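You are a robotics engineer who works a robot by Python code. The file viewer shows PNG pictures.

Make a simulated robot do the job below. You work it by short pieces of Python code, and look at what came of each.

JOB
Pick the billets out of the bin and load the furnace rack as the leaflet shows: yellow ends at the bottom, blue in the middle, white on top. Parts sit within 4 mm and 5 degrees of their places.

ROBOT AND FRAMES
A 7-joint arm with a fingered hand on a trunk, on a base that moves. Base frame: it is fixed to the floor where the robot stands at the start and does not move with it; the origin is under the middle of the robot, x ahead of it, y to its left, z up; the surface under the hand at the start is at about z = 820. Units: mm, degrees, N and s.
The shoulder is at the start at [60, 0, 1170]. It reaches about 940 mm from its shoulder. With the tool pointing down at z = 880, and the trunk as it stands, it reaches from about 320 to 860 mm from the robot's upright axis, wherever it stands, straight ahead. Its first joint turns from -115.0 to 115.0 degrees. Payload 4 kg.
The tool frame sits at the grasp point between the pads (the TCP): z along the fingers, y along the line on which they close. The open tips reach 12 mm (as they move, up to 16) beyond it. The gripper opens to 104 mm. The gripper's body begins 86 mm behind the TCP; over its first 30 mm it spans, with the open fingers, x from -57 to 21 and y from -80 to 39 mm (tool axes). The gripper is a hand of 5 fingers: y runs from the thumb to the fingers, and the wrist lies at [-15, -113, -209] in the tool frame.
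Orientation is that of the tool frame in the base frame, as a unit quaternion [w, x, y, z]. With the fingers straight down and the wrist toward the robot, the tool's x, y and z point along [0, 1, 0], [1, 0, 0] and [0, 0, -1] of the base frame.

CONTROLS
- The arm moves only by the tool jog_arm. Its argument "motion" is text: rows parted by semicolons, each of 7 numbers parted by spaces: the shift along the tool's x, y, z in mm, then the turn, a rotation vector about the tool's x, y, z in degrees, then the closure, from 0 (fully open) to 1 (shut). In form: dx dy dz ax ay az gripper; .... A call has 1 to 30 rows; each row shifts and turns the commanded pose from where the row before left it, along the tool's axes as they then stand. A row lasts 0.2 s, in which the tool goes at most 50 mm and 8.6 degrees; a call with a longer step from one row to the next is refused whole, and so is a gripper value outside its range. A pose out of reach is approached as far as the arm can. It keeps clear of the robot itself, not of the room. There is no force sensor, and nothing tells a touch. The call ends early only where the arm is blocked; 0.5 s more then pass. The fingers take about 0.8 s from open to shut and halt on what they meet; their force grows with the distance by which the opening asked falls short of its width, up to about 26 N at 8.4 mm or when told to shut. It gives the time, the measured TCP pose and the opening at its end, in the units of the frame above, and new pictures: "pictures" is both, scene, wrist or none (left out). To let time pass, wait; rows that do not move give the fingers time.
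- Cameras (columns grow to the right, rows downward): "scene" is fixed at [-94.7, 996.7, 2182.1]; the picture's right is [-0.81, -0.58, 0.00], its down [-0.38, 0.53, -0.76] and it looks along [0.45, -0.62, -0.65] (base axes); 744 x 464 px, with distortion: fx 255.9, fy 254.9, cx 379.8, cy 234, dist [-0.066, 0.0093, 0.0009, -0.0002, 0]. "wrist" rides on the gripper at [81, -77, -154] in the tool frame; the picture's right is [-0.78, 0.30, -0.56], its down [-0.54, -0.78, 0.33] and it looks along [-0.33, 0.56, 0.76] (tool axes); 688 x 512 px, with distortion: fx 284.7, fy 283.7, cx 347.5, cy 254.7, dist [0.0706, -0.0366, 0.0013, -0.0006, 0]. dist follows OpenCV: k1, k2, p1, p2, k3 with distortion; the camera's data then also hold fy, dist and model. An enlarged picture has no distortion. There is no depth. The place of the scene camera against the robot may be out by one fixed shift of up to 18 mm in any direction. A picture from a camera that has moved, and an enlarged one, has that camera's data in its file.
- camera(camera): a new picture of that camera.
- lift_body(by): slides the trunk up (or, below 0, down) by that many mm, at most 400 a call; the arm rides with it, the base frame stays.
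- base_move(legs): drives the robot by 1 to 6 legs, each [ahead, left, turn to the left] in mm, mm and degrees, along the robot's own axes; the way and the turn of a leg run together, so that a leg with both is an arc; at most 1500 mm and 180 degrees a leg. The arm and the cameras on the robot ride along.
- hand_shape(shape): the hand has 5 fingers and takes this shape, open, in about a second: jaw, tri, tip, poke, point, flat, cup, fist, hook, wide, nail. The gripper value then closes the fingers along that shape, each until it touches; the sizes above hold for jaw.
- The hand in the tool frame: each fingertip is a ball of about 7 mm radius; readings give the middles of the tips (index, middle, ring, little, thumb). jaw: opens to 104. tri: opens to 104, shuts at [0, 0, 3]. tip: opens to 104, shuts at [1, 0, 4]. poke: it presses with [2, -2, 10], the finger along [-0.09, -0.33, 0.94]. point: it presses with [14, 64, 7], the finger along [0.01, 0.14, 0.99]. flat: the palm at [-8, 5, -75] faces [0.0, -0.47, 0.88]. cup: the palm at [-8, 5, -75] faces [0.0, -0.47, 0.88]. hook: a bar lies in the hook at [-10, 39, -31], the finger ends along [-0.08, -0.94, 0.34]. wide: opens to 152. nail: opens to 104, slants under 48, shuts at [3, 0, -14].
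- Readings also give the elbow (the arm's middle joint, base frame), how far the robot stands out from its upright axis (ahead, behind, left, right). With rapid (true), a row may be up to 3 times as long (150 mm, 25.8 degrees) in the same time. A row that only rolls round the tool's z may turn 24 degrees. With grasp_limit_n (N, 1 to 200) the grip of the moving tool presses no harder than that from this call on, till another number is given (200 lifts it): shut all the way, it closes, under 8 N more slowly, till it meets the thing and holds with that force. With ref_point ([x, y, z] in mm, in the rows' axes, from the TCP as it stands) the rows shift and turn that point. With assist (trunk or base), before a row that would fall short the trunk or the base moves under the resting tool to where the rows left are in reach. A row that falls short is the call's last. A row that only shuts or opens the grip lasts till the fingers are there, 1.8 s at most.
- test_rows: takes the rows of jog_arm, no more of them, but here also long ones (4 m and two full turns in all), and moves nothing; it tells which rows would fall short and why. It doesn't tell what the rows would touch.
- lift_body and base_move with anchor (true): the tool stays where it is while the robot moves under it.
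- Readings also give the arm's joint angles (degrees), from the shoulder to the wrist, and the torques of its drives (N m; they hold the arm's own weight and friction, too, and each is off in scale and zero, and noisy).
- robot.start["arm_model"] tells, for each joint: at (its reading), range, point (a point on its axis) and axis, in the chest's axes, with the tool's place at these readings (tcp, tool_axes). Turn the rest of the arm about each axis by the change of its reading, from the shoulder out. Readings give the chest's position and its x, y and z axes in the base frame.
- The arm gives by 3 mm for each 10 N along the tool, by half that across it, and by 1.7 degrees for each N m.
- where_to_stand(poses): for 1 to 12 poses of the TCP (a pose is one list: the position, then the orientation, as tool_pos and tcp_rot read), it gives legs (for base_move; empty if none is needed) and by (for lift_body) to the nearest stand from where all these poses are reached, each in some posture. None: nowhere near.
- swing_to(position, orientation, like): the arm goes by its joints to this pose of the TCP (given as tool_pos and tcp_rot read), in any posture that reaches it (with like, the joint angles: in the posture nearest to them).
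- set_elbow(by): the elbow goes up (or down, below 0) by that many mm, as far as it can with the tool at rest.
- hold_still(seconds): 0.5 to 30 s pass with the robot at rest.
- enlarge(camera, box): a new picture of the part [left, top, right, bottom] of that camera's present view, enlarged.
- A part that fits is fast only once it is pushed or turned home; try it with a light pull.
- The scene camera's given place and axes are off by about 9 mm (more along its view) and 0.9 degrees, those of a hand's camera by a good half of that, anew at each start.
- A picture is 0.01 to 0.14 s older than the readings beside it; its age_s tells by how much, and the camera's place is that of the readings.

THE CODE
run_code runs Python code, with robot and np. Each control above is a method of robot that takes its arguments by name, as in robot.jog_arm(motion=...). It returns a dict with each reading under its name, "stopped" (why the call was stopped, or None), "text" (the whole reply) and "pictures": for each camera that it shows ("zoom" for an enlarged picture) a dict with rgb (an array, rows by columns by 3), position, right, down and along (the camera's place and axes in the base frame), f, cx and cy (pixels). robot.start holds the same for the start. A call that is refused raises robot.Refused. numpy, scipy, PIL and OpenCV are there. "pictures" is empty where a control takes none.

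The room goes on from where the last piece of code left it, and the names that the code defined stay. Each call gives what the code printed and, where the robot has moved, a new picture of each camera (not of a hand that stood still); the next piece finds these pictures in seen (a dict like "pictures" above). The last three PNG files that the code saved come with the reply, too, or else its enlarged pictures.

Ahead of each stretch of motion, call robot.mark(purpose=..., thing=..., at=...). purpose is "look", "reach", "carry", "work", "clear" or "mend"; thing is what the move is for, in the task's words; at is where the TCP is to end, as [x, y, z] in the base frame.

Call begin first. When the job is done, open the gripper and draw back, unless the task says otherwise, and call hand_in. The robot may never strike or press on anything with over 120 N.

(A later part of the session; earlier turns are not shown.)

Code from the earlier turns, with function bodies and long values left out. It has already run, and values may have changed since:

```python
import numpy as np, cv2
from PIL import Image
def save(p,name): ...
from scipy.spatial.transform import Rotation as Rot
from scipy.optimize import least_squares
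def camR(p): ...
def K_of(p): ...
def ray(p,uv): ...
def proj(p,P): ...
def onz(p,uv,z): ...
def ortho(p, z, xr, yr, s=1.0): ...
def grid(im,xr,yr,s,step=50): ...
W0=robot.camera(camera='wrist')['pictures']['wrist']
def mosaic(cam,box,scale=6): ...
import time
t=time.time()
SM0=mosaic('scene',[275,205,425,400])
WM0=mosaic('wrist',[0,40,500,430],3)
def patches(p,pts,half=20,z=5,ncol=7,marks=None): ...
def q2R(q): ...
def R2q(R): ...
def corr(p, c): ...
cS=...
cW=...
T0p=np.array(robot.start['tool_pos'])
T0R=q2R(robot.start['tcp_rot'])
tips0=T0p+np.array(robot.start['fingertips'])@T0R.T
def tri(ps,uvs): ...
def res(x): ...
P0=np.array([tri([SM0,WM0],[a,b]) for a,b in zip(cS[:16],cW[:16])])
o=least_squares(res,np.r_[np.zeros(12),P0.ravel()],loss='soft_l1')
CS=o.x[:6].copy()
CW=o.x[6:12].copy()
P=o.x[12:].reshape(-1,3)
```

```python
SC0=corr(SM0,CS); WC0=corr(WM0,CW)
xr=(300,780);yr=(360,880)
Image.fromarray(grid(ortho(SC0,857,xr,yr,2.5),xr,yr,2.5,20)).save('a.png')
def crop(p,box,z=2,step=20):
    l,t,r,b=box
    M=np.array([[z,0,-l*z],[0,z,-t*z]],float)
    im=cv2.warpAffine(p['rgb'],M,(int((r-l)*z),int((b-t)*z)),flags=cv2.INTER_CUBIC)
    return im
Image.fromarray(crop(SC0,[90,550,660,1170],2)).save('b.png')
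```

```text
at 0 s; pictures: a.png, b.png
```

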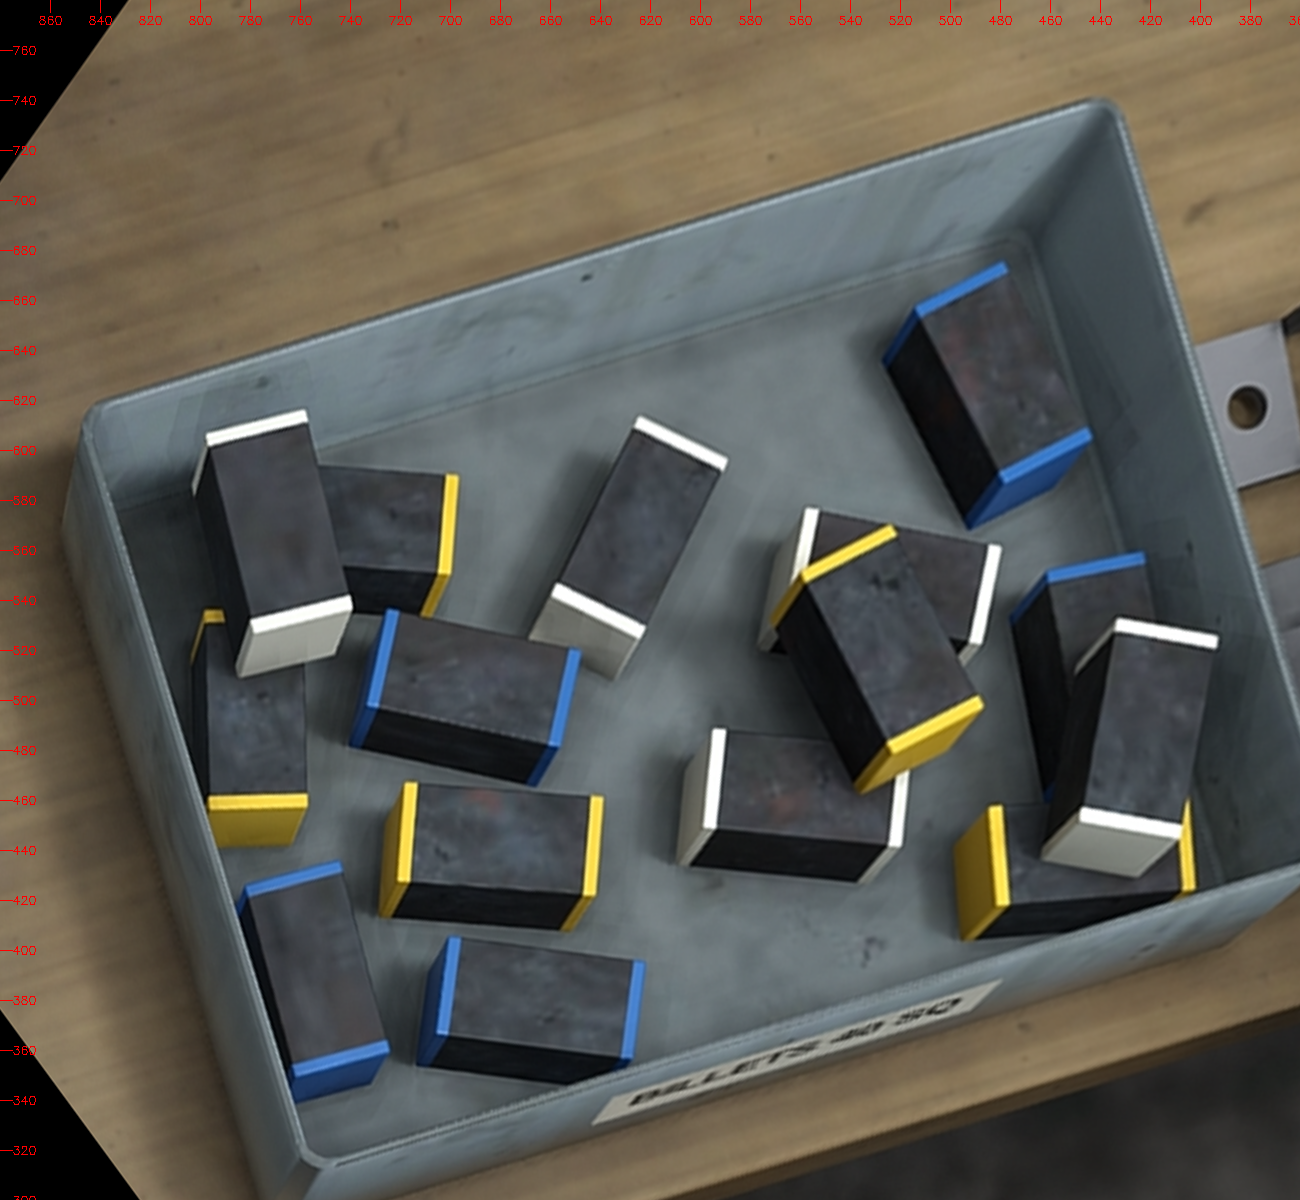

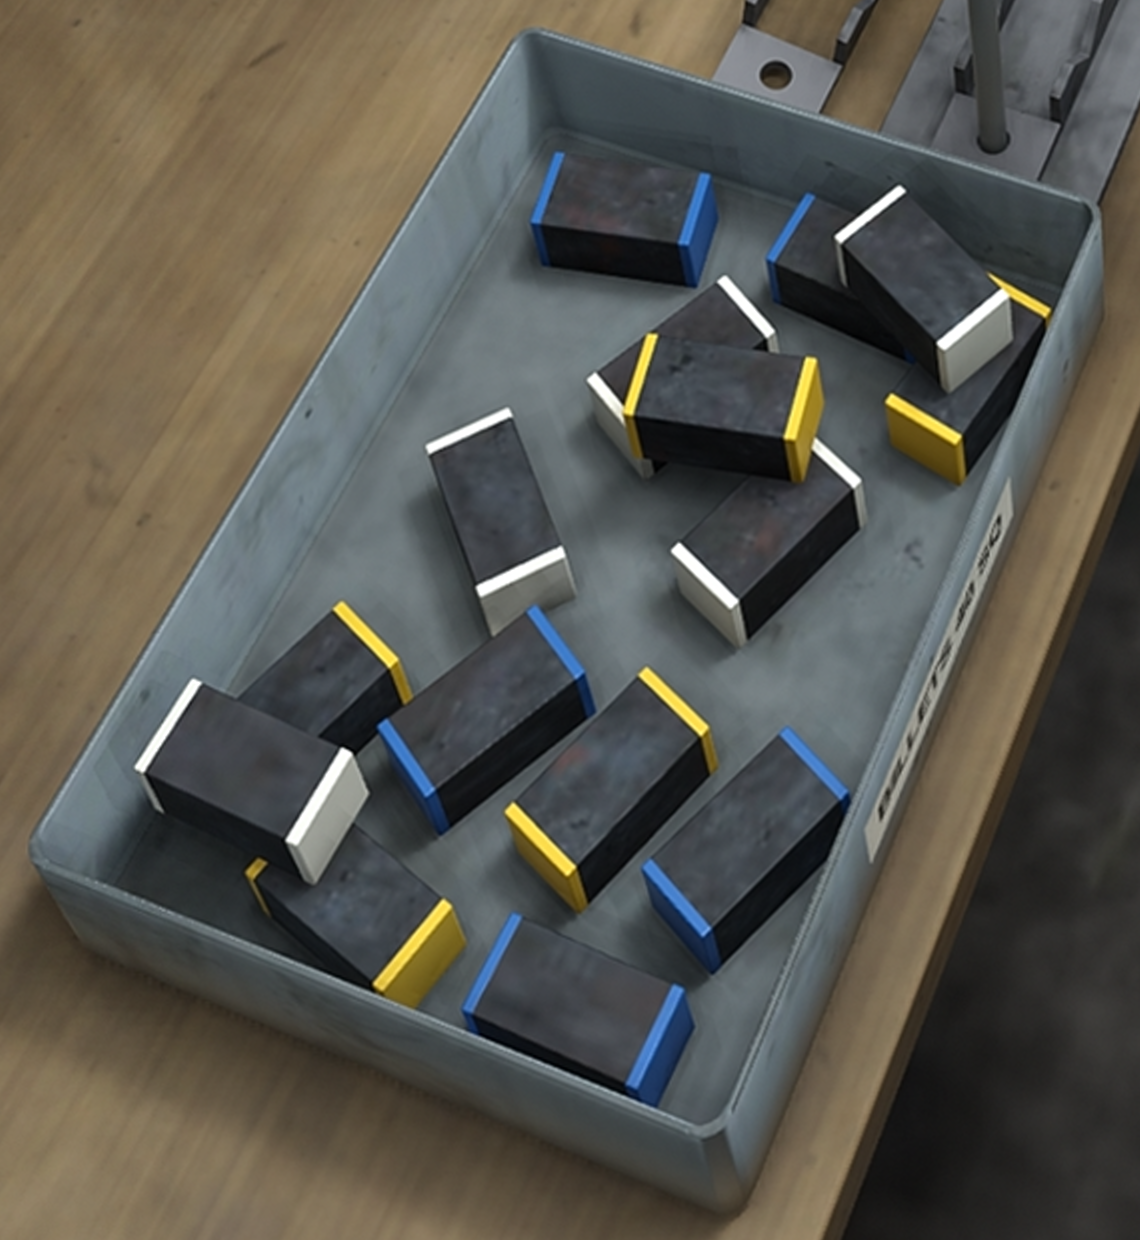

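```python
from scipy.ndimage import map_coordinates, gaussian_filter
def Rz(a): return Rot.from_euler('z',a,degrees=True).as_matrix()
def Rx(a): return Rot.from_euler('x',a,degrees=True).as_matrix()
def Ry(a): return Rot.from_euler('y',a,degrees=True).as_matrix()
def o2w(c,r): return np.array([780-r/2.5,880-c/2.5,857.])
def guess(c1,c2,z):
    P=[]
    for c in (c1,c2):
        uv=proj(SC0,o2w(*c)); P.append(onz(SC0,uv,z)[0])
    d=P[1]-P[0]; return dict(c=(P[0]+P[1])/2-[0,0,20],R=Rz(np.degrees(np.arctan2(d[1],d[0]))))
B={}
B['Y1']=guess((935,724),(848,549),897)
B['Y2']=guess((401,831),(599,846),857)
B['Y3']=guess((992,856),(1192,846),857)
B['Y4']=guess((258,806),(254,610),857)
B['Y5']=guess((256,512),(455,525),857)
B['B1']=guess((1045,458),(960,285),857)
B['B2']=guess((1125,759),(1094,562),857)
B['B3']=guess((376,658),(570,697),857)
B['B4']=guess((442,985),(640,1010),857)
B['B5']=guess((342,1061),(292,875),857)
B['W1']=guess((1129,829),(1168,626),897)
B['W2']=guess((302,617),(255,421),897)
B['W3']=guess((596,614),(684,436),857)
B['W4']=guess((708,778),(905,795),857)
B['W5']=guess((798,557),(992,595),857)
BL,BW,BB=80.,40.,5.
def box_samples(L=None,W=None,bb=None,step=4):
    L=L or BL;W=W or BW;bb=bb or BB
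    h=W/2;l=L/2;S=[]  # point, tangent, n1, n2, weight
    ts=np.linspace(-l+8,l-8,int(L/step)); ws=np.linspace(-h+4,h-4,int(W/step))
    for sy in(-1,1):
        for sz in(-1,1):
            for t in ts: S.append([t,sy*h,sz*h,1,0,0,0,sy,0,0,0,sz,0.6])
    for sx in(-1,1):
        for s in(-1,1):
            for w in ws:
                S.append([sx*l,w,s*h,0,1,0,sx,0,0,0,0,s,1]); S.append([sx*l,s*h,w,0,0,1,sx,0,0,0,s,0,1])
                S.append([sx*(l-bb),w,s*h,0,1,0,0,0,s,0,0,s,1]); S.append([sx*(l-bb),s*h,w,0,0,1,0,s,0,0,s,0,1])
    return np.array(S,float)
def ray_box_hit(o,P,b,half):
    oo=(o-b['c'])@b['R']; pp=(P-b['c'])@b['R']; d=pp-oo
    with np.errstate(divide='ignore',invalid='ignore'):
        t1=(-half-oo)/d; t2=(half-oo)/d
    tn=np.minimum(t1,t2).max(1); tf=np.maximum(t1,t2).min(1)
    return (tn<tf)&(tn<0.999)&(tf>0)
def prep(p,s=0.8):
    if 'g' not in p:
        p['g']=[gaussian_filter(np.sqrt(p['rgb'][...,k].astype(np.float32))*16,s) for k in range(3)]
    return p['g']
def edge_search(p,uv,n,rad):
    g=prep(p); ts=np.arange(-rad-1,rad+1.01,0.5)
    U=uv[:,0,None]+n[:,0,None]*ts; V=uv[:,1,None]+n[:,1,None]*ts
    tn=np.c_[-n[:,1],n[:,0]]
    prof=0
    for k in (-1.5,0,1.5):
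        prof=prof+np.stack([map_coordinates(c,[V+k*tn[:,1,None],U+k*tn[:,0,None]],order=1,mode='nearest') for c in g],-1)/3
    d=np.linalg.norm(prof[:,2:]-prof[:,:-2],axis=-1); tt=ts[1:-1]
    loc=np.zeros_like(d,bool); loc[:,1:-1]=(d[:,1:-1]>=d[:,:-2])&(d[:,1:-1]>=d[:,2:])
    sc=np.minimum(d,30)**0.7*np.exp(-0.5*(tt/(rad*0.6))**2)*loc
    i=np.clip(sc.argmax(1),1,d.shape[1]-2); a=np.arange(len(i))
    den=d[a,i-1]-2*d[a,i]+d[a,i+1]; off=np.where(den<-1e-6,0.5*(d[a,i-1]-d[a,i+1])/np.minimum(den,-1e-6),0)
    return tt[i]+0.5*np.clip(off,-1,1), d[a,i]*(sc[a,i]>0)
def visible(p,b,S,occ=()):
    P=S[:,:3]@b['R'].T+b['c']; o=np.array(p['position'],float); v=o-P; v/=np.linalg.norm(v,axis=1,keepdims=True)
    d1=((S[:,6:9]@b['R'].T)*v).sum(1); d2=((S[:,9:12]@b['R'].T)*v).sum(1)
    ok=np.maximum(d1,d2)>0.12
    for q in occ: ok&=~ray_box_hit(o,P,q,np.array(q.get('half',[BL/2,BW/2,BW/2]))+0.0)
    ok&=((P-o)@camR(p)[:,2])>20
    uv=proj(p,P); H,W=p['rgb'].shape[:2]
    ok&=(uv[:,0]>8)&(uv[:,0]<W-8)&(uv[:,1]>8)&(uv[:,1]<H-8)
    iu=np.clip(uv.astype(int),0,[W-1,H-1]); ok&=p['rgb'][iu[:,1],iu[:,0]].sum(1)>0
    if 'mask' in p: ok&=~p['mask'][iu[:,1],iu[:,0]]
    return ok
def measure(p,b,S,occ,rad_mm):
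    ok=visible(p,b,S,occ); idx=np.where(ok)[0]
    if len(idx)<4: return None
    s=S[idx]; P=s[:,:3]@b['R'].T+b['c']; uv=proj(p,P); t=proj(p,P+s[:,3:6]@b['R'].T*0.5)-uv
    t/=np.linalg.norm(t,axis=1,keepdims=True)+1e-9; n=np.c_[-t[:,1],t[:,0]]
    ppm=p['f']/np.mean((P-np.array(p['position']))@camR(p)[:,2])
    off,st=edge_search(p,uv,n,max(2,rad_mm*ppm))
    g=st>2.5
    return dict(idx=idx[g],uv=(uv+n*off[:,None])[g],n=n[g],w=(s[:,12]*np.minimum(st/12,1))[g],ppm=ppm)
def moved(b,x):
    q=dict(b); q['c']=b['c']+x[:3]; q['R']=Rot.from_rotvec(np.radians(x[3:6])).as_matrix()@b['R']; return q
def fit(b,views,S=None,occ=(),sig=(20,20,20,20,20,20),rads=(5,4,3,2,1.5)):
    S=box_samples() if S is None else S
    x=np.zeros(6); sig=np.array(sig,float)
    for rad in rads:
        cur=moved(b,x); ms=[(p,measure(p,cur,S,occ,rad)) for p in views]; ms=[(p,m) for p,m in ms if m is not None and len(m['idx'])>3]
        if not ms: return b,None
        def r(x):
            q=moved(b,x)
            return np.concatenate([((proj(p,S[m['idx'],:3]@q['R'].T+q['c'])-m['uv'])*m['n']).sum(1)*m['w']/max(0.7,0.3*m['ppm']) for p,m in ms])
        x=least_squares(lambda x:np.r_[(lambda e:np.sign(e)*np.sqrt(np.log1p(e*e)))(r(x)),x/sig],x).x
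    e=r(x)
    return moved(b,x),(len(e),round(float(np.median(np.abs(e))),2),round(float(np.mean(np.abs(e)<1)),2))
def draw(p,items,box=None,z=1,S=None,occ=None):
    box=box or [0,0,p['rgb'].shape[1],p['rgb'].shape[0]]
    im=crop(p,box,z)
    for k,b in items.items():
        S_=b.get('S',S if S is not None else box_samples())
        ok=visible(p,b,S_,[q for kk,q in (occ if occ is not None else items).items() if kk!=k and 'S' not in q])
        uv=(proj(p,S_[ok,:3]@b['R'].T+b['c'])-box[:2])*z
        for u in uv: cv2.circle(im,(int(round(u[0]*4)),int(round(u[1]*4))),4,(255,0,0),-1,cv2.LINE_AA,2)
        if ok.any():
            u=(proj(p,b['c'])[0]-box[:2])*z; cv2.putText(im,k,(int(u[0])-10,int(u[1])),0,0.6,(0,255,0),2)
    return im
def desc(b):
    a=b['R'][:,0]; return 'c=%s yaw=%.1f pitch=%.1f roll=%.1f'%(b['c'].round(1),np.degrees(np.arctan2(a[1],a[0])),np.degrees(np.arcsin(a[2])),np.degrees(np.arcsin(b['R'][2,1])))
for k in B:
    B[k],q=fit(B[k],[SC0],occ=[v for kk,v in B.items() if kk!=k],sig=(10,10,0.1,0.1,0.1,10))
    print(k,desc(B[k]),q)
Image.fromarray(draw(SC0,B,[90,550,660,1170],2)).save('a.png')
Image.fromarray(draw(WC0,B,[0,250,450,1000],1.5)).save('b.png')
```

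```text
Y1 c=[506.2 537.3 877. ] yaw=26.5 pitch=-0.0 roll=-0.1 (159, 0.44, 0.94)
Y2 c=[445.1 679.9 837. ] yaw=-93.7 pitch=0.0 roll=0.1 (159, 0.43, 0.84)
Y3 c=[441.2 443.  837. ] yaw=-85.2 pitch=0.0 roll=0.0 (134, 0.49, 0.86)
Y4 c=[497.3 777.5 837. ] yaw=0.6 pitch=0.0 roll=0.0 (129, 0.4, 0.8)
Y5 c=[573.5 738.3 837. ] yaw=-94.6 pitch=-0.0 roll=0.0 (69, 0.2, 0.94)
B1 c=[631.7 478.1 837. ] yaw=26.6 pitch=-0.0 roll=-0.0 (155, 0.41, 0.95)
B2 c=[516.6 434.2 837. ] yaw=11.2 pitch=-0.0 roll=-0.0 (82, 0.3, 0.96)
B3 c=[509.5 690.6 837. ] yaw=-102.0 pitch=-0.0 roll=0.1 (140, 0.48, 0.96)
B4 c=[381.4 663.5 837. ] yaw=-97.3 pitch=0.0 roll=0.0 (157, 0.48, 0.89)
B5 c=[393.1 752.9 837. ] yaw=14.6 pitch=0.0 roll=0.0 (153, 0.56, 0.69)
W1 c=[471.4 437.7 877. ] yaw=-10.8 pitch=0.0 roll=-0.0 (159, 0.37, 0.96)
W2 c=[551.8 775.  877. ] yaw=13.2 pitch=-0.0 roll=-0.0 (160, 0.45, 0.86)
W3 c=[569.4 624.2 837. ] yaw=-26.1 pitch=-0.0 roll=0.0 (104, 0.31, 0.97)
W4 c=[465.7 557.  837. ] yaw=-94.9 pitch=0.0 roll=0.0 (147, 0.42, 0.9)
W5 c=[549.8 522.5 837. ] yaw=-101.3 pitch=0.0 roll=-0.0 (93, 0.27, 0.92)
at 0 s; pictures: a.png, b.png
```

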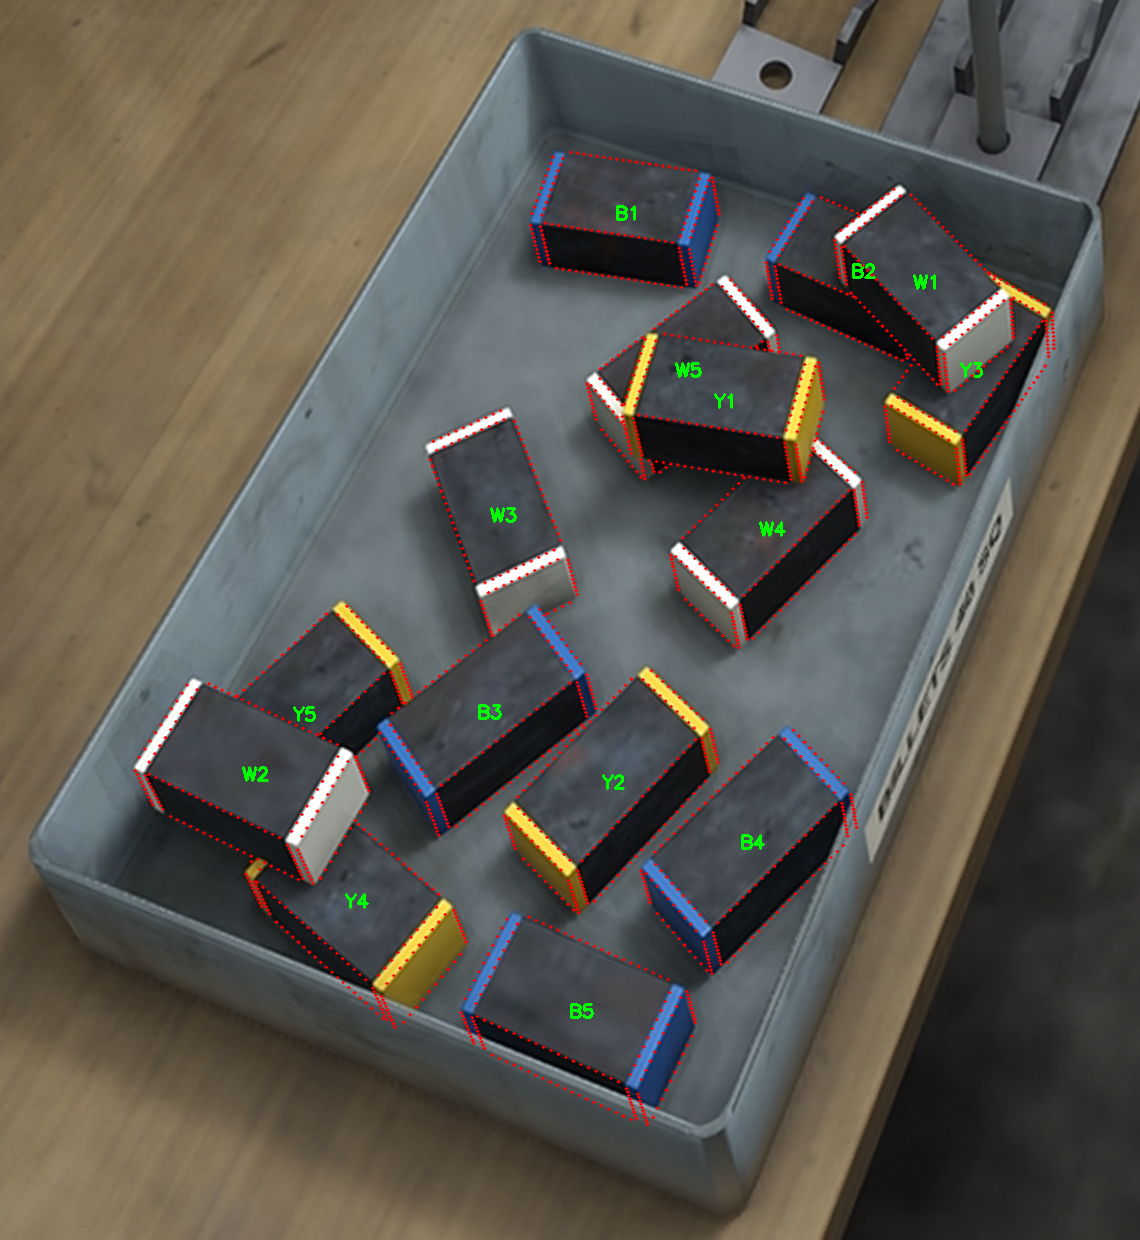

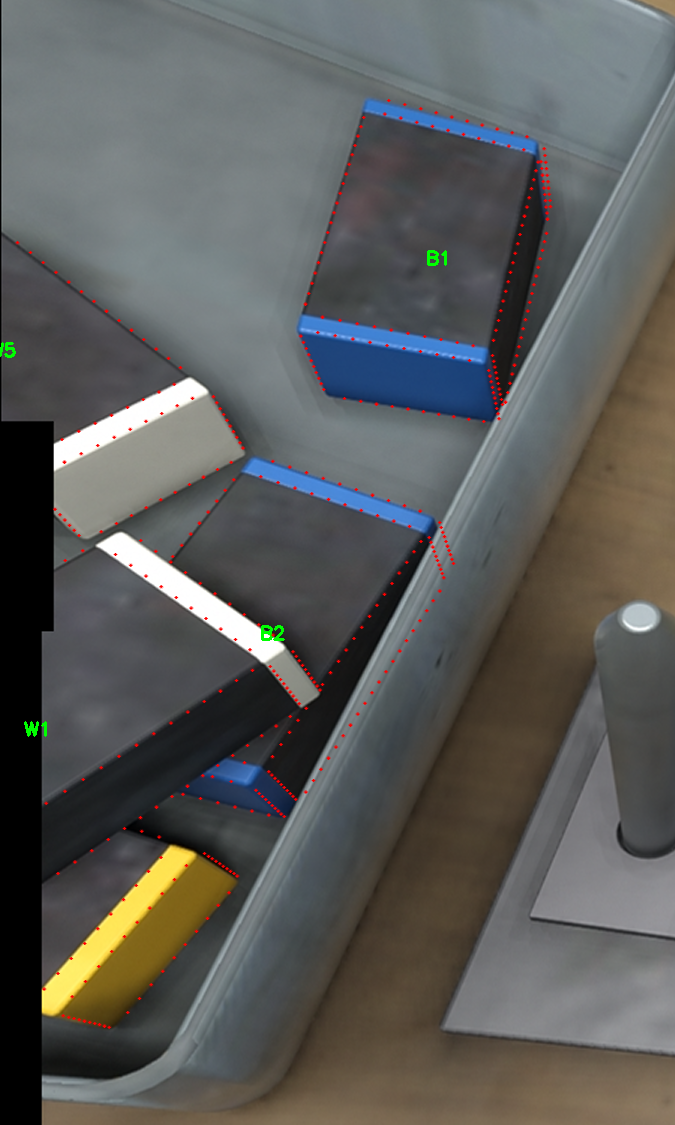

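```python
def cropg(p,box,z=3,step=20):
    im=crop(p,box,z); l,t,r,b=box
    for u in range(int(np.ceil(l/step)*step),int(r),step):
        cv2.line(im,(int((u-l)*z),0),(int((u-l)*z),8),(255,0,0),1); cv2.putText(im,str(u),(int((u-l)*z)-12,20),0,0.38,(255,0,0),1)
    for v in range(int(np.ceil(t/step)*step),int(b),step):
        cv2.line(im,(0,int((v-t)*z)),(8,int((v-t)*z)),(255,0,0),1); cv2.putText(im,str(v),(9,int((v-t)*z)+4),0,0.38,(255,0,0),1)
    return im
Image.fromarray(crop(SC0,[440,290,790,680],3)).save('a.png')
Image.fromarray(crop(WC0,[280,480,880,1000],2)).save('b.png')
Image.fromarray(crop(SC0,[400,120,880,340],3)).save('c.png')
```

```text
at 0 s; pictures: a.png, b.png, c.png
```

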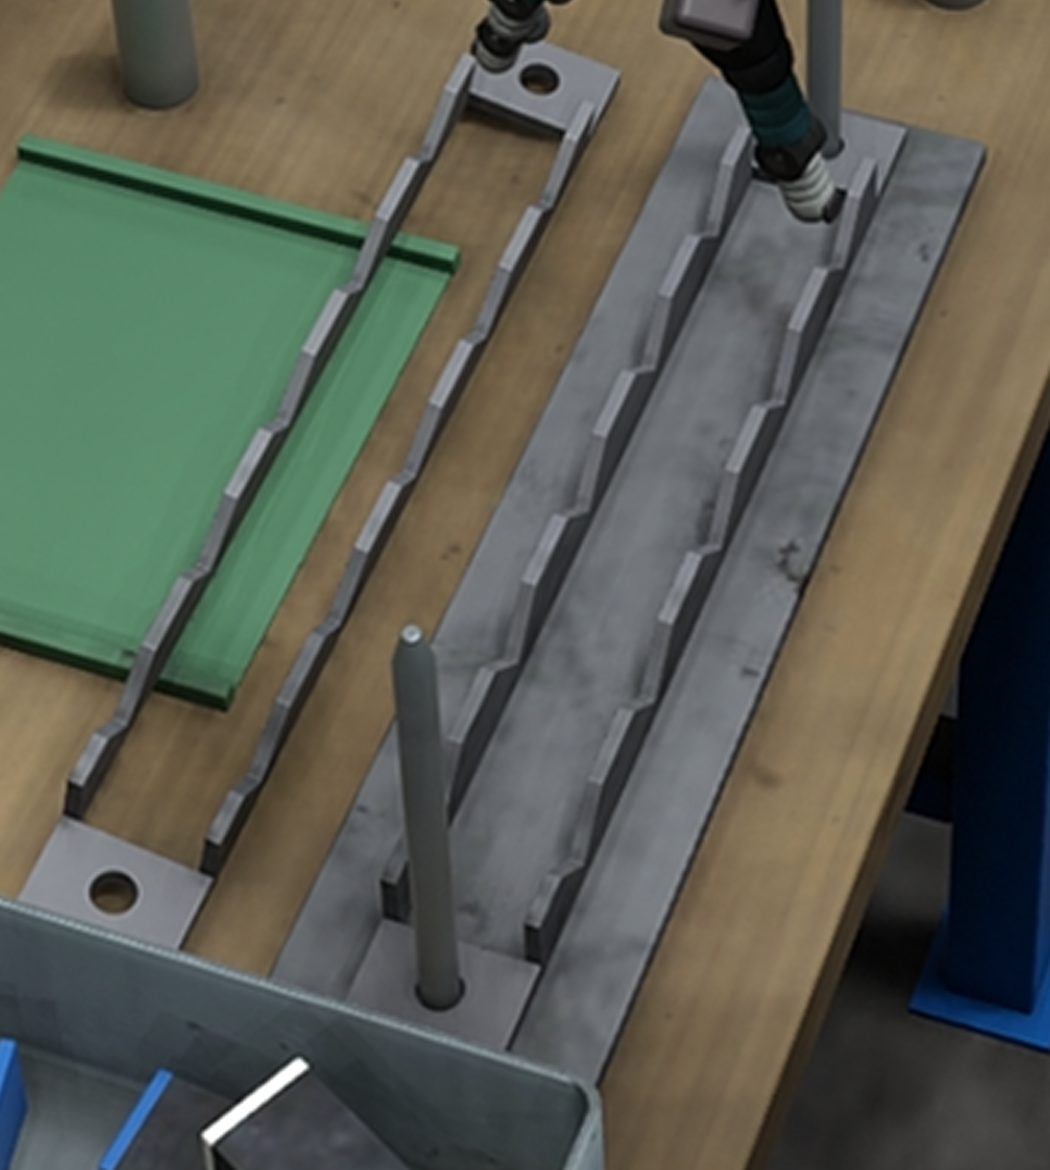

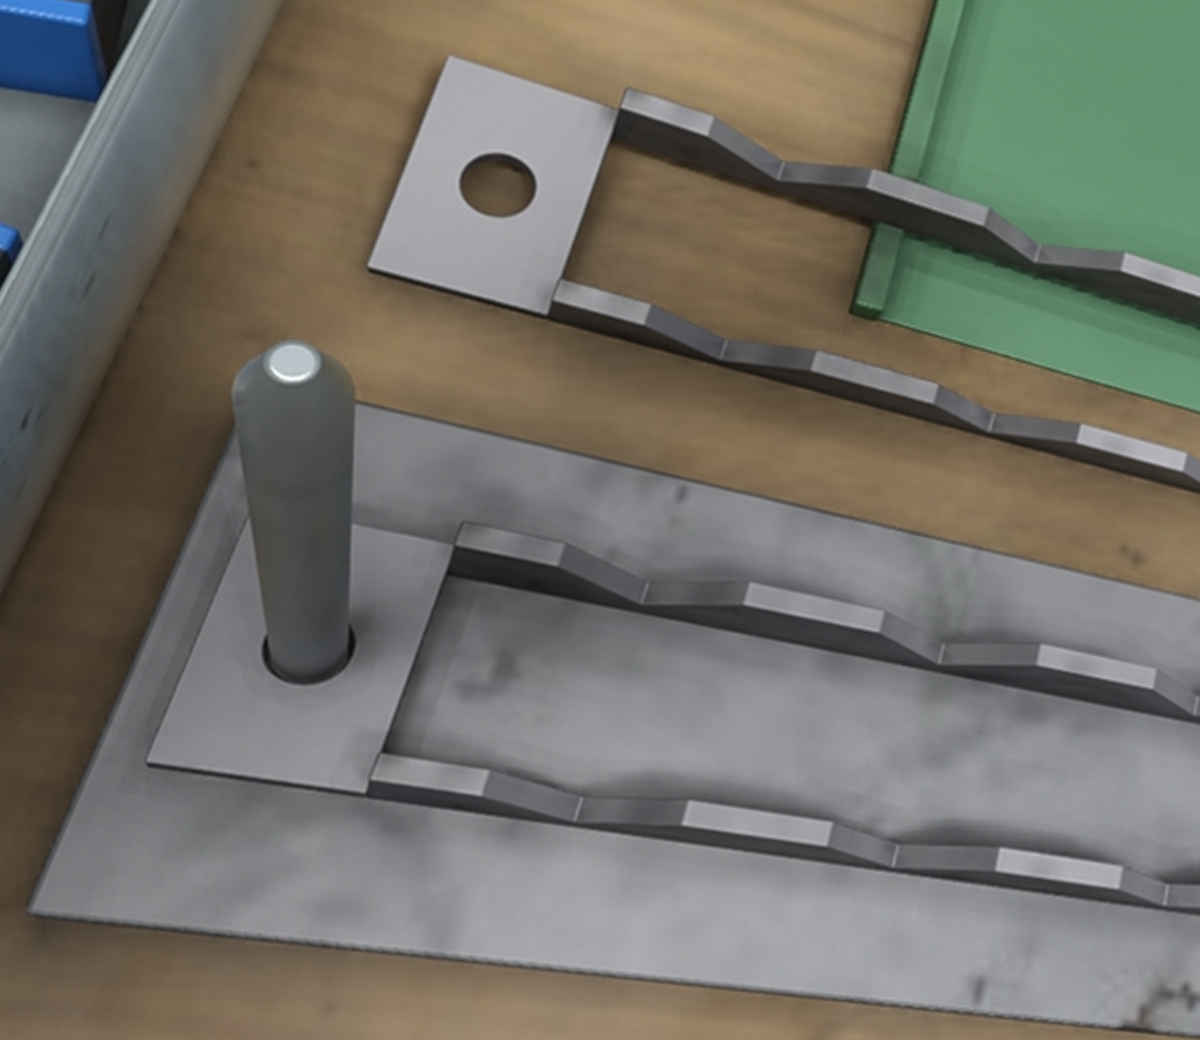

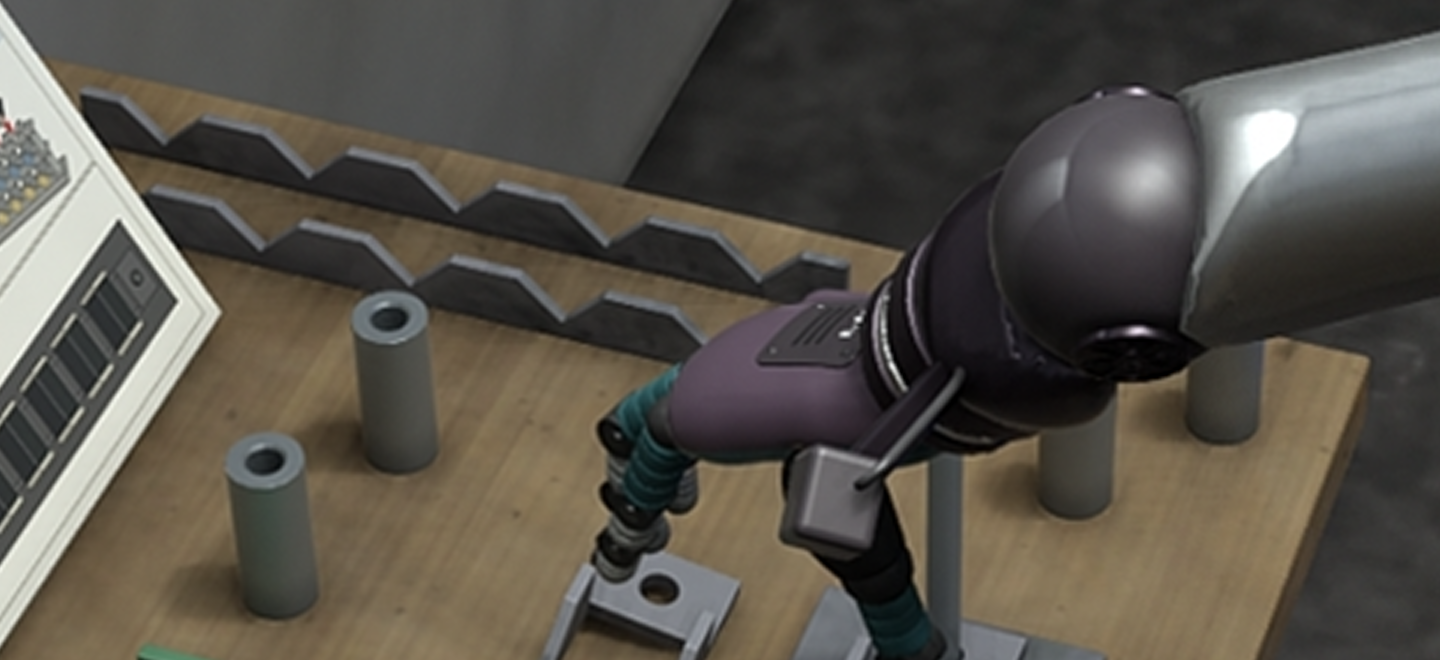

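```python
def T2(s,w): 
    s=np.array(s)/3+[440,290]; w=np.array(w)/2+[280,480]; P=tri([SC0,WC0],[s,w]); return P,np.linalg.norm(proj(SC0,P)-s)
for n,s,w in [('near rail top outer',(537,929),(371,779)),('inner',(525,925),(381,753)),('plate corner',(541,965),(366,793)),('far rail inner',(397,884),(454,546)),('far rail outer',(382,880),(463,522)),('hole',(440,992),(309,652)),('flat end near outer',(563,876),(484,797)),('flat2 start near outer',(603,783),(681,826)),('flat2 end',(632,711),(828,846)),('flat3 start',(672,626),(996,873)),
  ('c1 near top outer',(220,845),(553,303)),('c1 far top inner',(82,783),(620,111)),('c1 plate near',(213,880),(549,315)),('c1 hole',(113,891),(498,185))]:
    print(n,*T2(s,w))
print('base corners',onz(WC0,[np.array((28,911))/2+[280,480]],824),onz(SC0,np.array([(986,146),(712,76)])/3+[440,290],824))
print('right post',onz(SC0,np.array([(828,148)])/3+[440,290],832))
print('bin', tri([SC0,WC0],[(356,566),(463,272)]), tri([SC0,WC0],[(640,652),(95,985)]))
for z in (895,900): print(onz(SC0,[(352,562),(645,650),(456,1127),(101,977)],z))
print('spacers',onz(SC0,np.array([(265,460),(390,318)])/3+[400,120],900),onz(SC0,np.array([(282,592),(402,447),(1075,493),(1224,418)])/3+[400,120],819))
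print('cradle2',onz(SC0,np.array([(165,145),(310,180),(457,212),(608,246),(762,283),(263,250),(413,286),(562,322)])/3+[400,120],825))
print('leaflet',onz(SC0,[(313,463),(474,224),(169,423)],819))
```

```text
near rail top outer [493.85 305.82 852.21] 0.771580397197646
inner [498.98 307.22 852.02] 0.10337965481314353
plate corner [493.29 306.   832.17] 0.369864161750694
far rail inner [542.88 320.81 853.94] 0.15963984210691604
far rail outer [548.4  322.42 853.57] 0.049269131005564584
hole [514.68 333.03 829.92] 1.0804904129920025
flat end near outer [499.29 285.36 854.16] 0.13090439466080375
flat2 start near outer [510.67 247.53 854.82] 0.3428514588086506
flat2 end [520.55 216.81 854.15] 0.8610893034933067
flat3 start [532.2  177.48 851.87] 0.897575971074008
c1 near top outer [607.4  338.22 841.9 ] 0.670215500734087
c1 far top inner [655.57 352.96 853.69] 1.442608992413329
c1 plate near [612.03 339.87 820.04] 0.09903835008943011
c1 hole [632.55 367.24 827.64] 0.5805537137137246
base corners [[449.75 343.88 824.  ]] [[ 586.3  -106.4   824.  ]
 [ 699.2   -73.61  824.  ]]
right post [[633.01 -61.92 832.  ]]
bin [708.75 454.85 904.73] [417.94 366.52 905.62]
[[718.39 450.46 895.  ]
 [421.61 357.91 895.  ]
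 [292.41 763.62 895.  ]
 [595.64 852.26 895.  ]]
[[715.23 452.59 900.  ]
 [419.6  360.4  900.  ]
 [290.91 764.52 900.  ]
 [592.95 852.81 900.  ]]
spacers [[879.99  62.17 900.  ]
 [894.19 -31.67 900.  ]] [[ 883.87   57.76  819.  ]
 [ 899.49  -37.22  819.  ]
 [ 651.44 -181.44  819.  ]
 [ 625.26 -256.75  819.  ]]
cradle2 [[1112.35 -121.97  825.  ]
 [1042.05 -142.05  825.  ]
 [ 973.67 -163.86  825.  ]
 [ 904.16 -185.28  825.  ]
 [ 833.65 -205.5   825.  ]
 [1027.39  -93.43  825.  ]
 [ 957.51 -114.02  825.  ]
 [ 889.31 -133.97  825.  ]]
leaflet [[ 897.69  349.35  819.  ]
 [1019.5   -56.56  819.  ]
 [1075.97  406.15  819.  ]]
at 0 s; pictures: none, as the robot has not moved
```

```python
def toolview(p,Tp,TR,x0,yr=(-140,110),zr=(-170,30),s=4):
    ys=np.arange(yr[0],yr[1],1/s); zs=np.arange(zr[0],zr[1],1/s)
    Z,Y=np.meshgrid(zs,ys,indexing='ij')
    P=np.c_[np.full(Z.size,x0),Y.ravel(),Z.ravel()]@TR.T+Tp
    uv=proj(p,P).astype(np.float32)
    im=cv2.remap(p['rgb'],uv[:,0].reshape(Z.shape),uv[:,1].reshape(Z.shape),cv2.INTER_CUBIC)
    for y in range(yr[0],yr[1],20):
        c=int((y-yr[0])*s); cv2.line(im,(c,0),(c,im.shape[0]),(255,80,80),1); cv2.putText(im,str(y),(c+2,12),0,0.4,(255,255,0),1)
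    for z in range(zr[0]+10,zr[1],20):
        r=int((z-zr[0])*s); cv2.line(im,(0,r),(im.shape[1],r),(255,80,80),1); cv2.putText(im,str(z),(2,r-2),0,0.4,(255,255,0),1)
    return im
Image.fromarray(toolview(SC0,T0p,T0R,4,yr=(-200,110),zr=(-270,30),s=3)).save('a.png')
Image.fromarray(toolview(corr(W0,CW),T0p,T0R,4)).save('b.png')
```

```text
at 0 s; pictures: a.png, b.png
```

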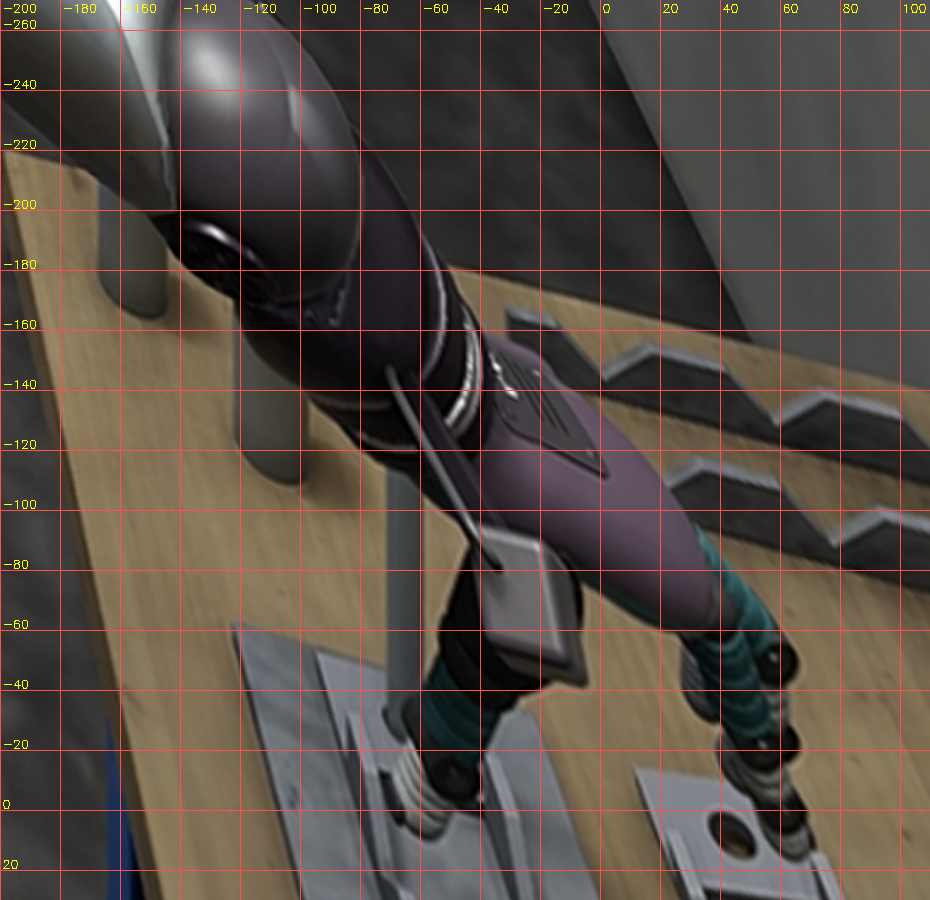

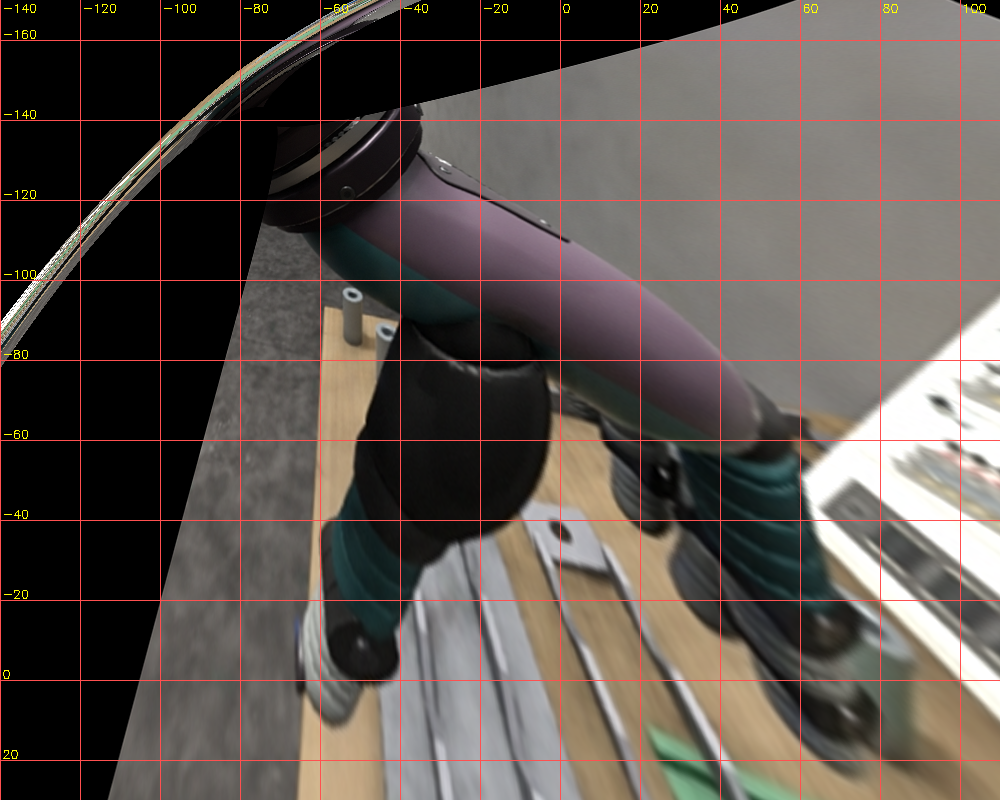

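```python
AM=robot.start['arm_model']; Q0=np.array(AM['at']); QR=np.array(AM['range']); AP=np.array(AM['point']); AX=np.array(AM['axis']); AX/=np.linalg.norm(AX,axis=1,keepdims=True)
ATp=np.array(AM['tcp']); ATR=np.array(AM['tool_axes']).T; u_,s_,v_=np.linalg.svd(ATR); ATR=u_@v_
def rod(a,t):
    K=np.array([[0,-a[2],a[1]],[a[2],0,-a[0]],[-a[1],a[0],0]]); return np.eye(3)+np.sin(t)*K+(1-np.cos(t))*K@K
def fk(q):
    R=np.eye(3);t=np.zeros(3);pts=[];axs=[]
    for i in range(7):
        pts.append(R@AP[i]+t); axs.append(R@AX[i])
        Ri=rod(AX[i],np.radians(q[i]-Q0[i])); t=R@(AP[i]-Ri@AP[i])+t; R=R@Ri
    return R@ATp+t,R@ATR,np.array(pts),np.array(axs)
QM=QR.mean(1); QH=(QR[:,1]-QR[:,0])/2
def ik(p,R,q,it=60,null=0.15):
    q=np.array(q,float)
    for k in range(it):
        pp,RR,pts,axs=fk(q); e=np.r_[(p-pp)/200,Rot.from_matrix(R@RR.T).as_rotvec()]
        J=np.vstack([np.cross(axs,pp-pts).T/200,axs.T]); Ji=J.T@np.linalg.inv(J@J.T+1e-3*np.eye(6))
        n=-((q-QM)/QH)**3*null*(k<it-12)
        dq=Ji@e+(np.eye(7)-Ji@J)@n; m=np.abs(dq).max(); dq*=min(1,0.3/max(m,1e-9))
        q=np.clip(q+np.degrees(dq),QR[:,0],QR[:,1])
    return q,np.linalg.norm(e[:3])*200+np.degrees(np.linalg.norm(e[3:]))
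HD=16.7; RC=np.array([573.8,135.5,0]); RB=Rz(HD)
def bench(u,v,z): return RC+RB@np.array([u,v,z])
def tobench(P): return (np.array(P)-RC)@RB
def toolR(yaw,lean=0,pitch=0):
    # yaw: heading of tool y; lean>0: +x (camera) side goes down; pitch>0: fingers (+y) side goes up
    R0=np.array([[0,1,0],[1,0,0],[0,0,-1.]])
    return Rz(yaw)@R0@Rx(-pitch)@Ry(-lean)
print(toolR(0,30)@[1,0,0],toolR(0,0,20)@[0,1,0])
def ikw(p,R,stand,q=None,dz=0):
    c=np.array([stand[0],stand[1],1170+dz]); H=Rz(stand[2]); pl=(p-c)@H
    if q is None: q=Q0.copy(); q[0]=-np.degrees(np.arctan2(pl[1],pl[0]-60))-20
    return ik(pl,H.T@R,q)
for k in B: print(k,tobench(B[k]['c']),end='; ')
print()
yw={k:np.degrees(np.arctan2(B[k]['R'][1,0],B[k]['R'][0,0])) for k in B}
yw={k:(v+180 if v<-60 else v) for k,v in yw.items()}
for su,sv in [(-580,250),(-520,200),(-470,130),(-470,250)]:
    st=np.r_[bench(su,sv,0)[:2],HD]; print('stand',st)
    tg=[(k,B[k]['c'],toolR(yw[k])) for k in ('Y1','Y2','Y3','Y5','W2','B5')]+[('n%d %d'%(v,l),bench(0,v,861),toolR(HD,l)) for v,l in ((144,-45),(0,45),(0,-45),(-144,45))]+[('c1',bench(118,0,830),toolR(HD))]
    for n,p,R in tg:
        q,e=ikw(p,R,st); print('  ',n,q.round(0),round(e,1))
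```

```text
[ 0.    0.87 -0.5 ] [0.94 0.   0.34]
Y1 [ 50.69 404.28 876.98]; Y2 [ 33.18 558.41 836.98]; Y3 [-38.66 332.6  836.99]; Y4 [111.19 636.92 837.  ]; Y5 [172.95 577.43 837.  ]; B1 [153.95 311.52 836.99]; B2 [ 31.08 302.51 837.  ]; B3 [ 97.89 550.17 836.99]; B4 [-32.56 561.05 836.98]; B5 [  4.34 643.32 836.99]; W1 [-11.27 318.89 876.99]; W2 [162.73 618.83 876.98]; W3 [136.17 469.36 837.  ]; W4 [ 17.58 434.81 836.99]; W5 [ 88.21 377.53 836.99]; 
stand [-53.58 208.29  16.7 ]
   Y1 [-20.  54.  -7.  92. -15.  -3.  23.] 0.0
   Y2 [  4.  78.  45.  69. -27.  24. -45.] 0.0
   Y3 [ 40.  77.  54.  91. -30.  31. -70.] 0.0
   Y5 [-18. 100.  43.   2. -10.  61. -63.] 176.2
   W2 [-37.  84. -18.  27.  -9.  41.  48.] 0.0
   B5 [-59.  72. -28.  69. -12.  20.  67.] 0.0
   n144 -45 [ 66.  82.  49.  85.  16.  26. -52.] 0.0
   n0 45 [-30.  86. -61. 100. -17. -23.  36.] 0.0
   n0 -45 [ 63.  81.  35.  62.  27.  51. -58.] 0.0
   n-144 45 [ -4.  82. -54.  88. -20. -28.  19.] 0.0
   c1 [ 42.  76.  30.  61. -22.  16. -23.] 0.0
stand [ 18.26 177.64  16.7 ]
   Y1 [-37.  52. -18. 101. -14.  -7.  35.] 0.0
   Y2 [ -3.  73.  40.  78. -29.  14. -33.] 0.0
   Y3 [ 37.  73.  51. 104. -36.  19. -59.] 0.0
   Y5 [-13.  89.  43.  31. -16.  41. -52.] 0.0
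   W2 [-46.  79. -21.  38. -11.  38.  57.] 0.0
   B5 [-67.  71. -29.  70. -14.  24.  76.] 0.0
   n144 -45 [ 74.  84.  54. 102.   3.  14. -45.] 0.0
   n0 45 [-43.  89. -61. 113. -12. -27.  38.] 0.0
   n0 -45 [ 70.  75.  36.  82.  31.  41. -67.] 0.0
   n-144 45 [-14.  83. -57. 104. -13. -37.  19.] 0.0
   c1 [ 41.  67.  24.  82. -27.   3. -10.] 0.0
stand [ 86.27 124.96  16.7 ]
   Y1 [-55.  54. -27. 103. -11.  -5.  46.] 0.0
   Y2 [-16.  70.  33.  79. -28.   9. -21.] 0.0
   Y3 [ 24.  67.  45. 111. -41.   6. -42.] 0.0
   Y5 [-19.  86.  39.  37. -18.  34. -42.] 0.0
   W2 [-53.  82. -23.  33. -12.  45.  64.] 0.0
   B5 [-72.  74. -26.  62. -18.  33.  84.] 0.0
   n144 -45 [ 76.  86.  54. 116. -23.   1. -22.] 0.0
   n0 45 [-59.  90. -59. 123. -10. -23.  47.] 0.0
   n0 -45 [ 79.  76.  43. 100.  27.  27. -70.] 0.0
   n-144 45 [-29.  86. -58. 118.  -7. -41.  24.] 0.0
   c1 [ 28.  58.  11.  98. -27. -11.   3.] 0.0
stand [ 51.78 239.9   16.7 ]
   Y1 [-36.  48. -20. 114. -16. -17.  34.] 0.0
   Y2 [  3.  67.  39.  93. -35.   6. -28.] 0.0
   Y3 [ 47.  71.  50. 113. -37.  17. -64.] 0.0
   Y5 [ -1.  81.  45.  59. -24.  28. -47.] 0.0
   W2 [-51.  68. -24.  65. -12.  24.  61.] 0.0
   B5 [-75.  67. -34.  88. -12.  14.  78.] 0.0
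   n144 -45 [ 80.  78.  47. 104.  21.  22. -65.] 0.0
   n0 45 [-34.  88. -59. 120.  -6. -39.  27.] 0.0
   n0 -45 [ 72.  73.  27.  81.  37.  50. -74.] 0.0
   n-144 45 [ -3.  79. -53. 106. -14. -45.   9.] 0.0
   c1 [ 53.  67.  30.  87. -30.   3. -17.] 0.0
at 0 s; pictures: none, as the robot has not moved
```

```python
ST={}
def upd(r):
    global ST
    ST=r; return r
def pose(): return np.array(ST['tool_pos'],float),q2R(ST['tcp_rot'])
def show(r,keys=('stopped','time_s','tool_pos','tcp_rot','width','fingertips','joint angles','joint torques')):
    print('; '.join('%s=%s'%(k,r.get(k)) for k in keys))
robot.mark(purpose='reach',thing='yellow billet',at=[492,548,1142])
r=upd(robot.base_move(legs=[[83,197,16.6]])); print(r['text'])
r=upd(robot.hand_shape(shape='tri')); print(r['text'])
```

```text
time_s: 2.3
tool_pos: [490.2, 547.2, 1142.4]
tcp_rot: [0.0, 0.598, 0.802, -0.001]
width: 103.8
shape: jaw
fingertips: [[6.2, 58.2, 3.2], [-11.3, 59.1, 3.9], [-27.7, 59.4, 0.2], [-43.1, 57.7, -18.6], [-0.2, -58.5, 2.0]]
joint angles: [-50.2, 13.9, -25.3, 104.2, -19.8, 31.3, 41.3]
joint torques: [0.18, -11.11, -1.09, -7.87, -0.22, -0.82, 0.04]
elbow: [143.3, 301.9, 1513.6]
trunk travel left (down, up): [-750.0, 240.0]
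robot x, y, heading: [54.5, 209.1, 16.8]
stands out: [593.0, 276.0, 276.0, 276.0]
chest position: [52.5, 208.8, 1169.7]
chest axes: [[0.9582, 0.286, -0.001], [-0.286, 0.9582, -0.0012], [0.0006, 0.0014, 1.0]]
time_s: 3.2
tool_pos: [490.2, 547.5, 1142.4]
tcp_rot: [0.0, 0.598, 0.802, -0.001]
width: 101.9
shape: tri
fingertips: [[7.6, 58.1, 3.0], [-9.6, 59.5, 3.7], [-25.0, -6.9, -51.9], [-36.0, -9.1, -54.7], [-0.2, -58.5, 2.0]]
joint angles: [-50.2, 13.9, -25.3, 104.2, -19.8, 31.3, 41.4]
joint torques: [-0.1, -10.9, -0.69, -8.16, -0.23, -0.7, 0.01]
elbow: [143.3, 301.9, 1513.6]
trunk travel left (down, up): [-750.0, 240.0]
robot x, y, heading: [54.5, 209.2, 16.8]
stands out: [593.0, 276.0, 276.0, 276.0]
chest position: [52.5, 209.0, 1169.7]
chest axes: [[0.9582, 0.286, -0.001], [-0.286, 0.9582, -0.0012], [0.0006, 0.0015, 1.0]]
at 3 s; pictures: scene, wrist
```

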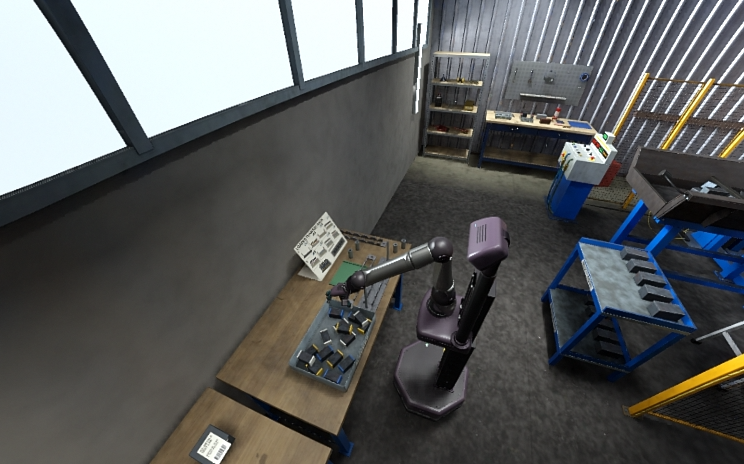

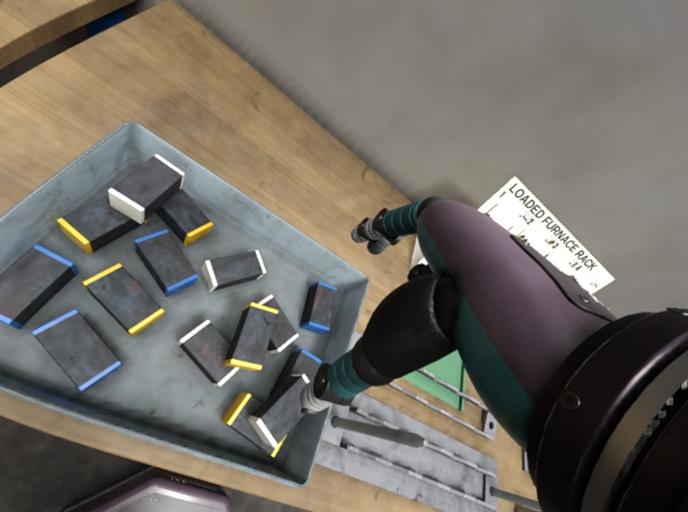

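```python
WM1=mosaic('wrist',[0,100,520,512],3); WM1['tool']=pose(); WM0['tool']=(T0p,T0R)
SM1=mosaic('scene',[275,205,425,400])
Image.fromarray(draw(corr(WM1,CW),B)).save('a.png'); save(SM1,'b.png')
for w in (WM0,WM1):
    p,R=w['tool']; print((w['position']-p)@R, R.T@camR(w))
```

```text
[  83.12  -77.4  -153.08] [[-0.77 -0.53 -0.34]
 [ 0.29 -0.78  0.56]
 [-0.56  0.33  0.76]]
[  80.88  -77.32 -152.67] [[-0.78 -0.54 -0.33]
 [ 0.3  -0.78  0.56]
 [-0.56  0.33  0.76]]
at 3 s; pictures: a.png, b.png
```

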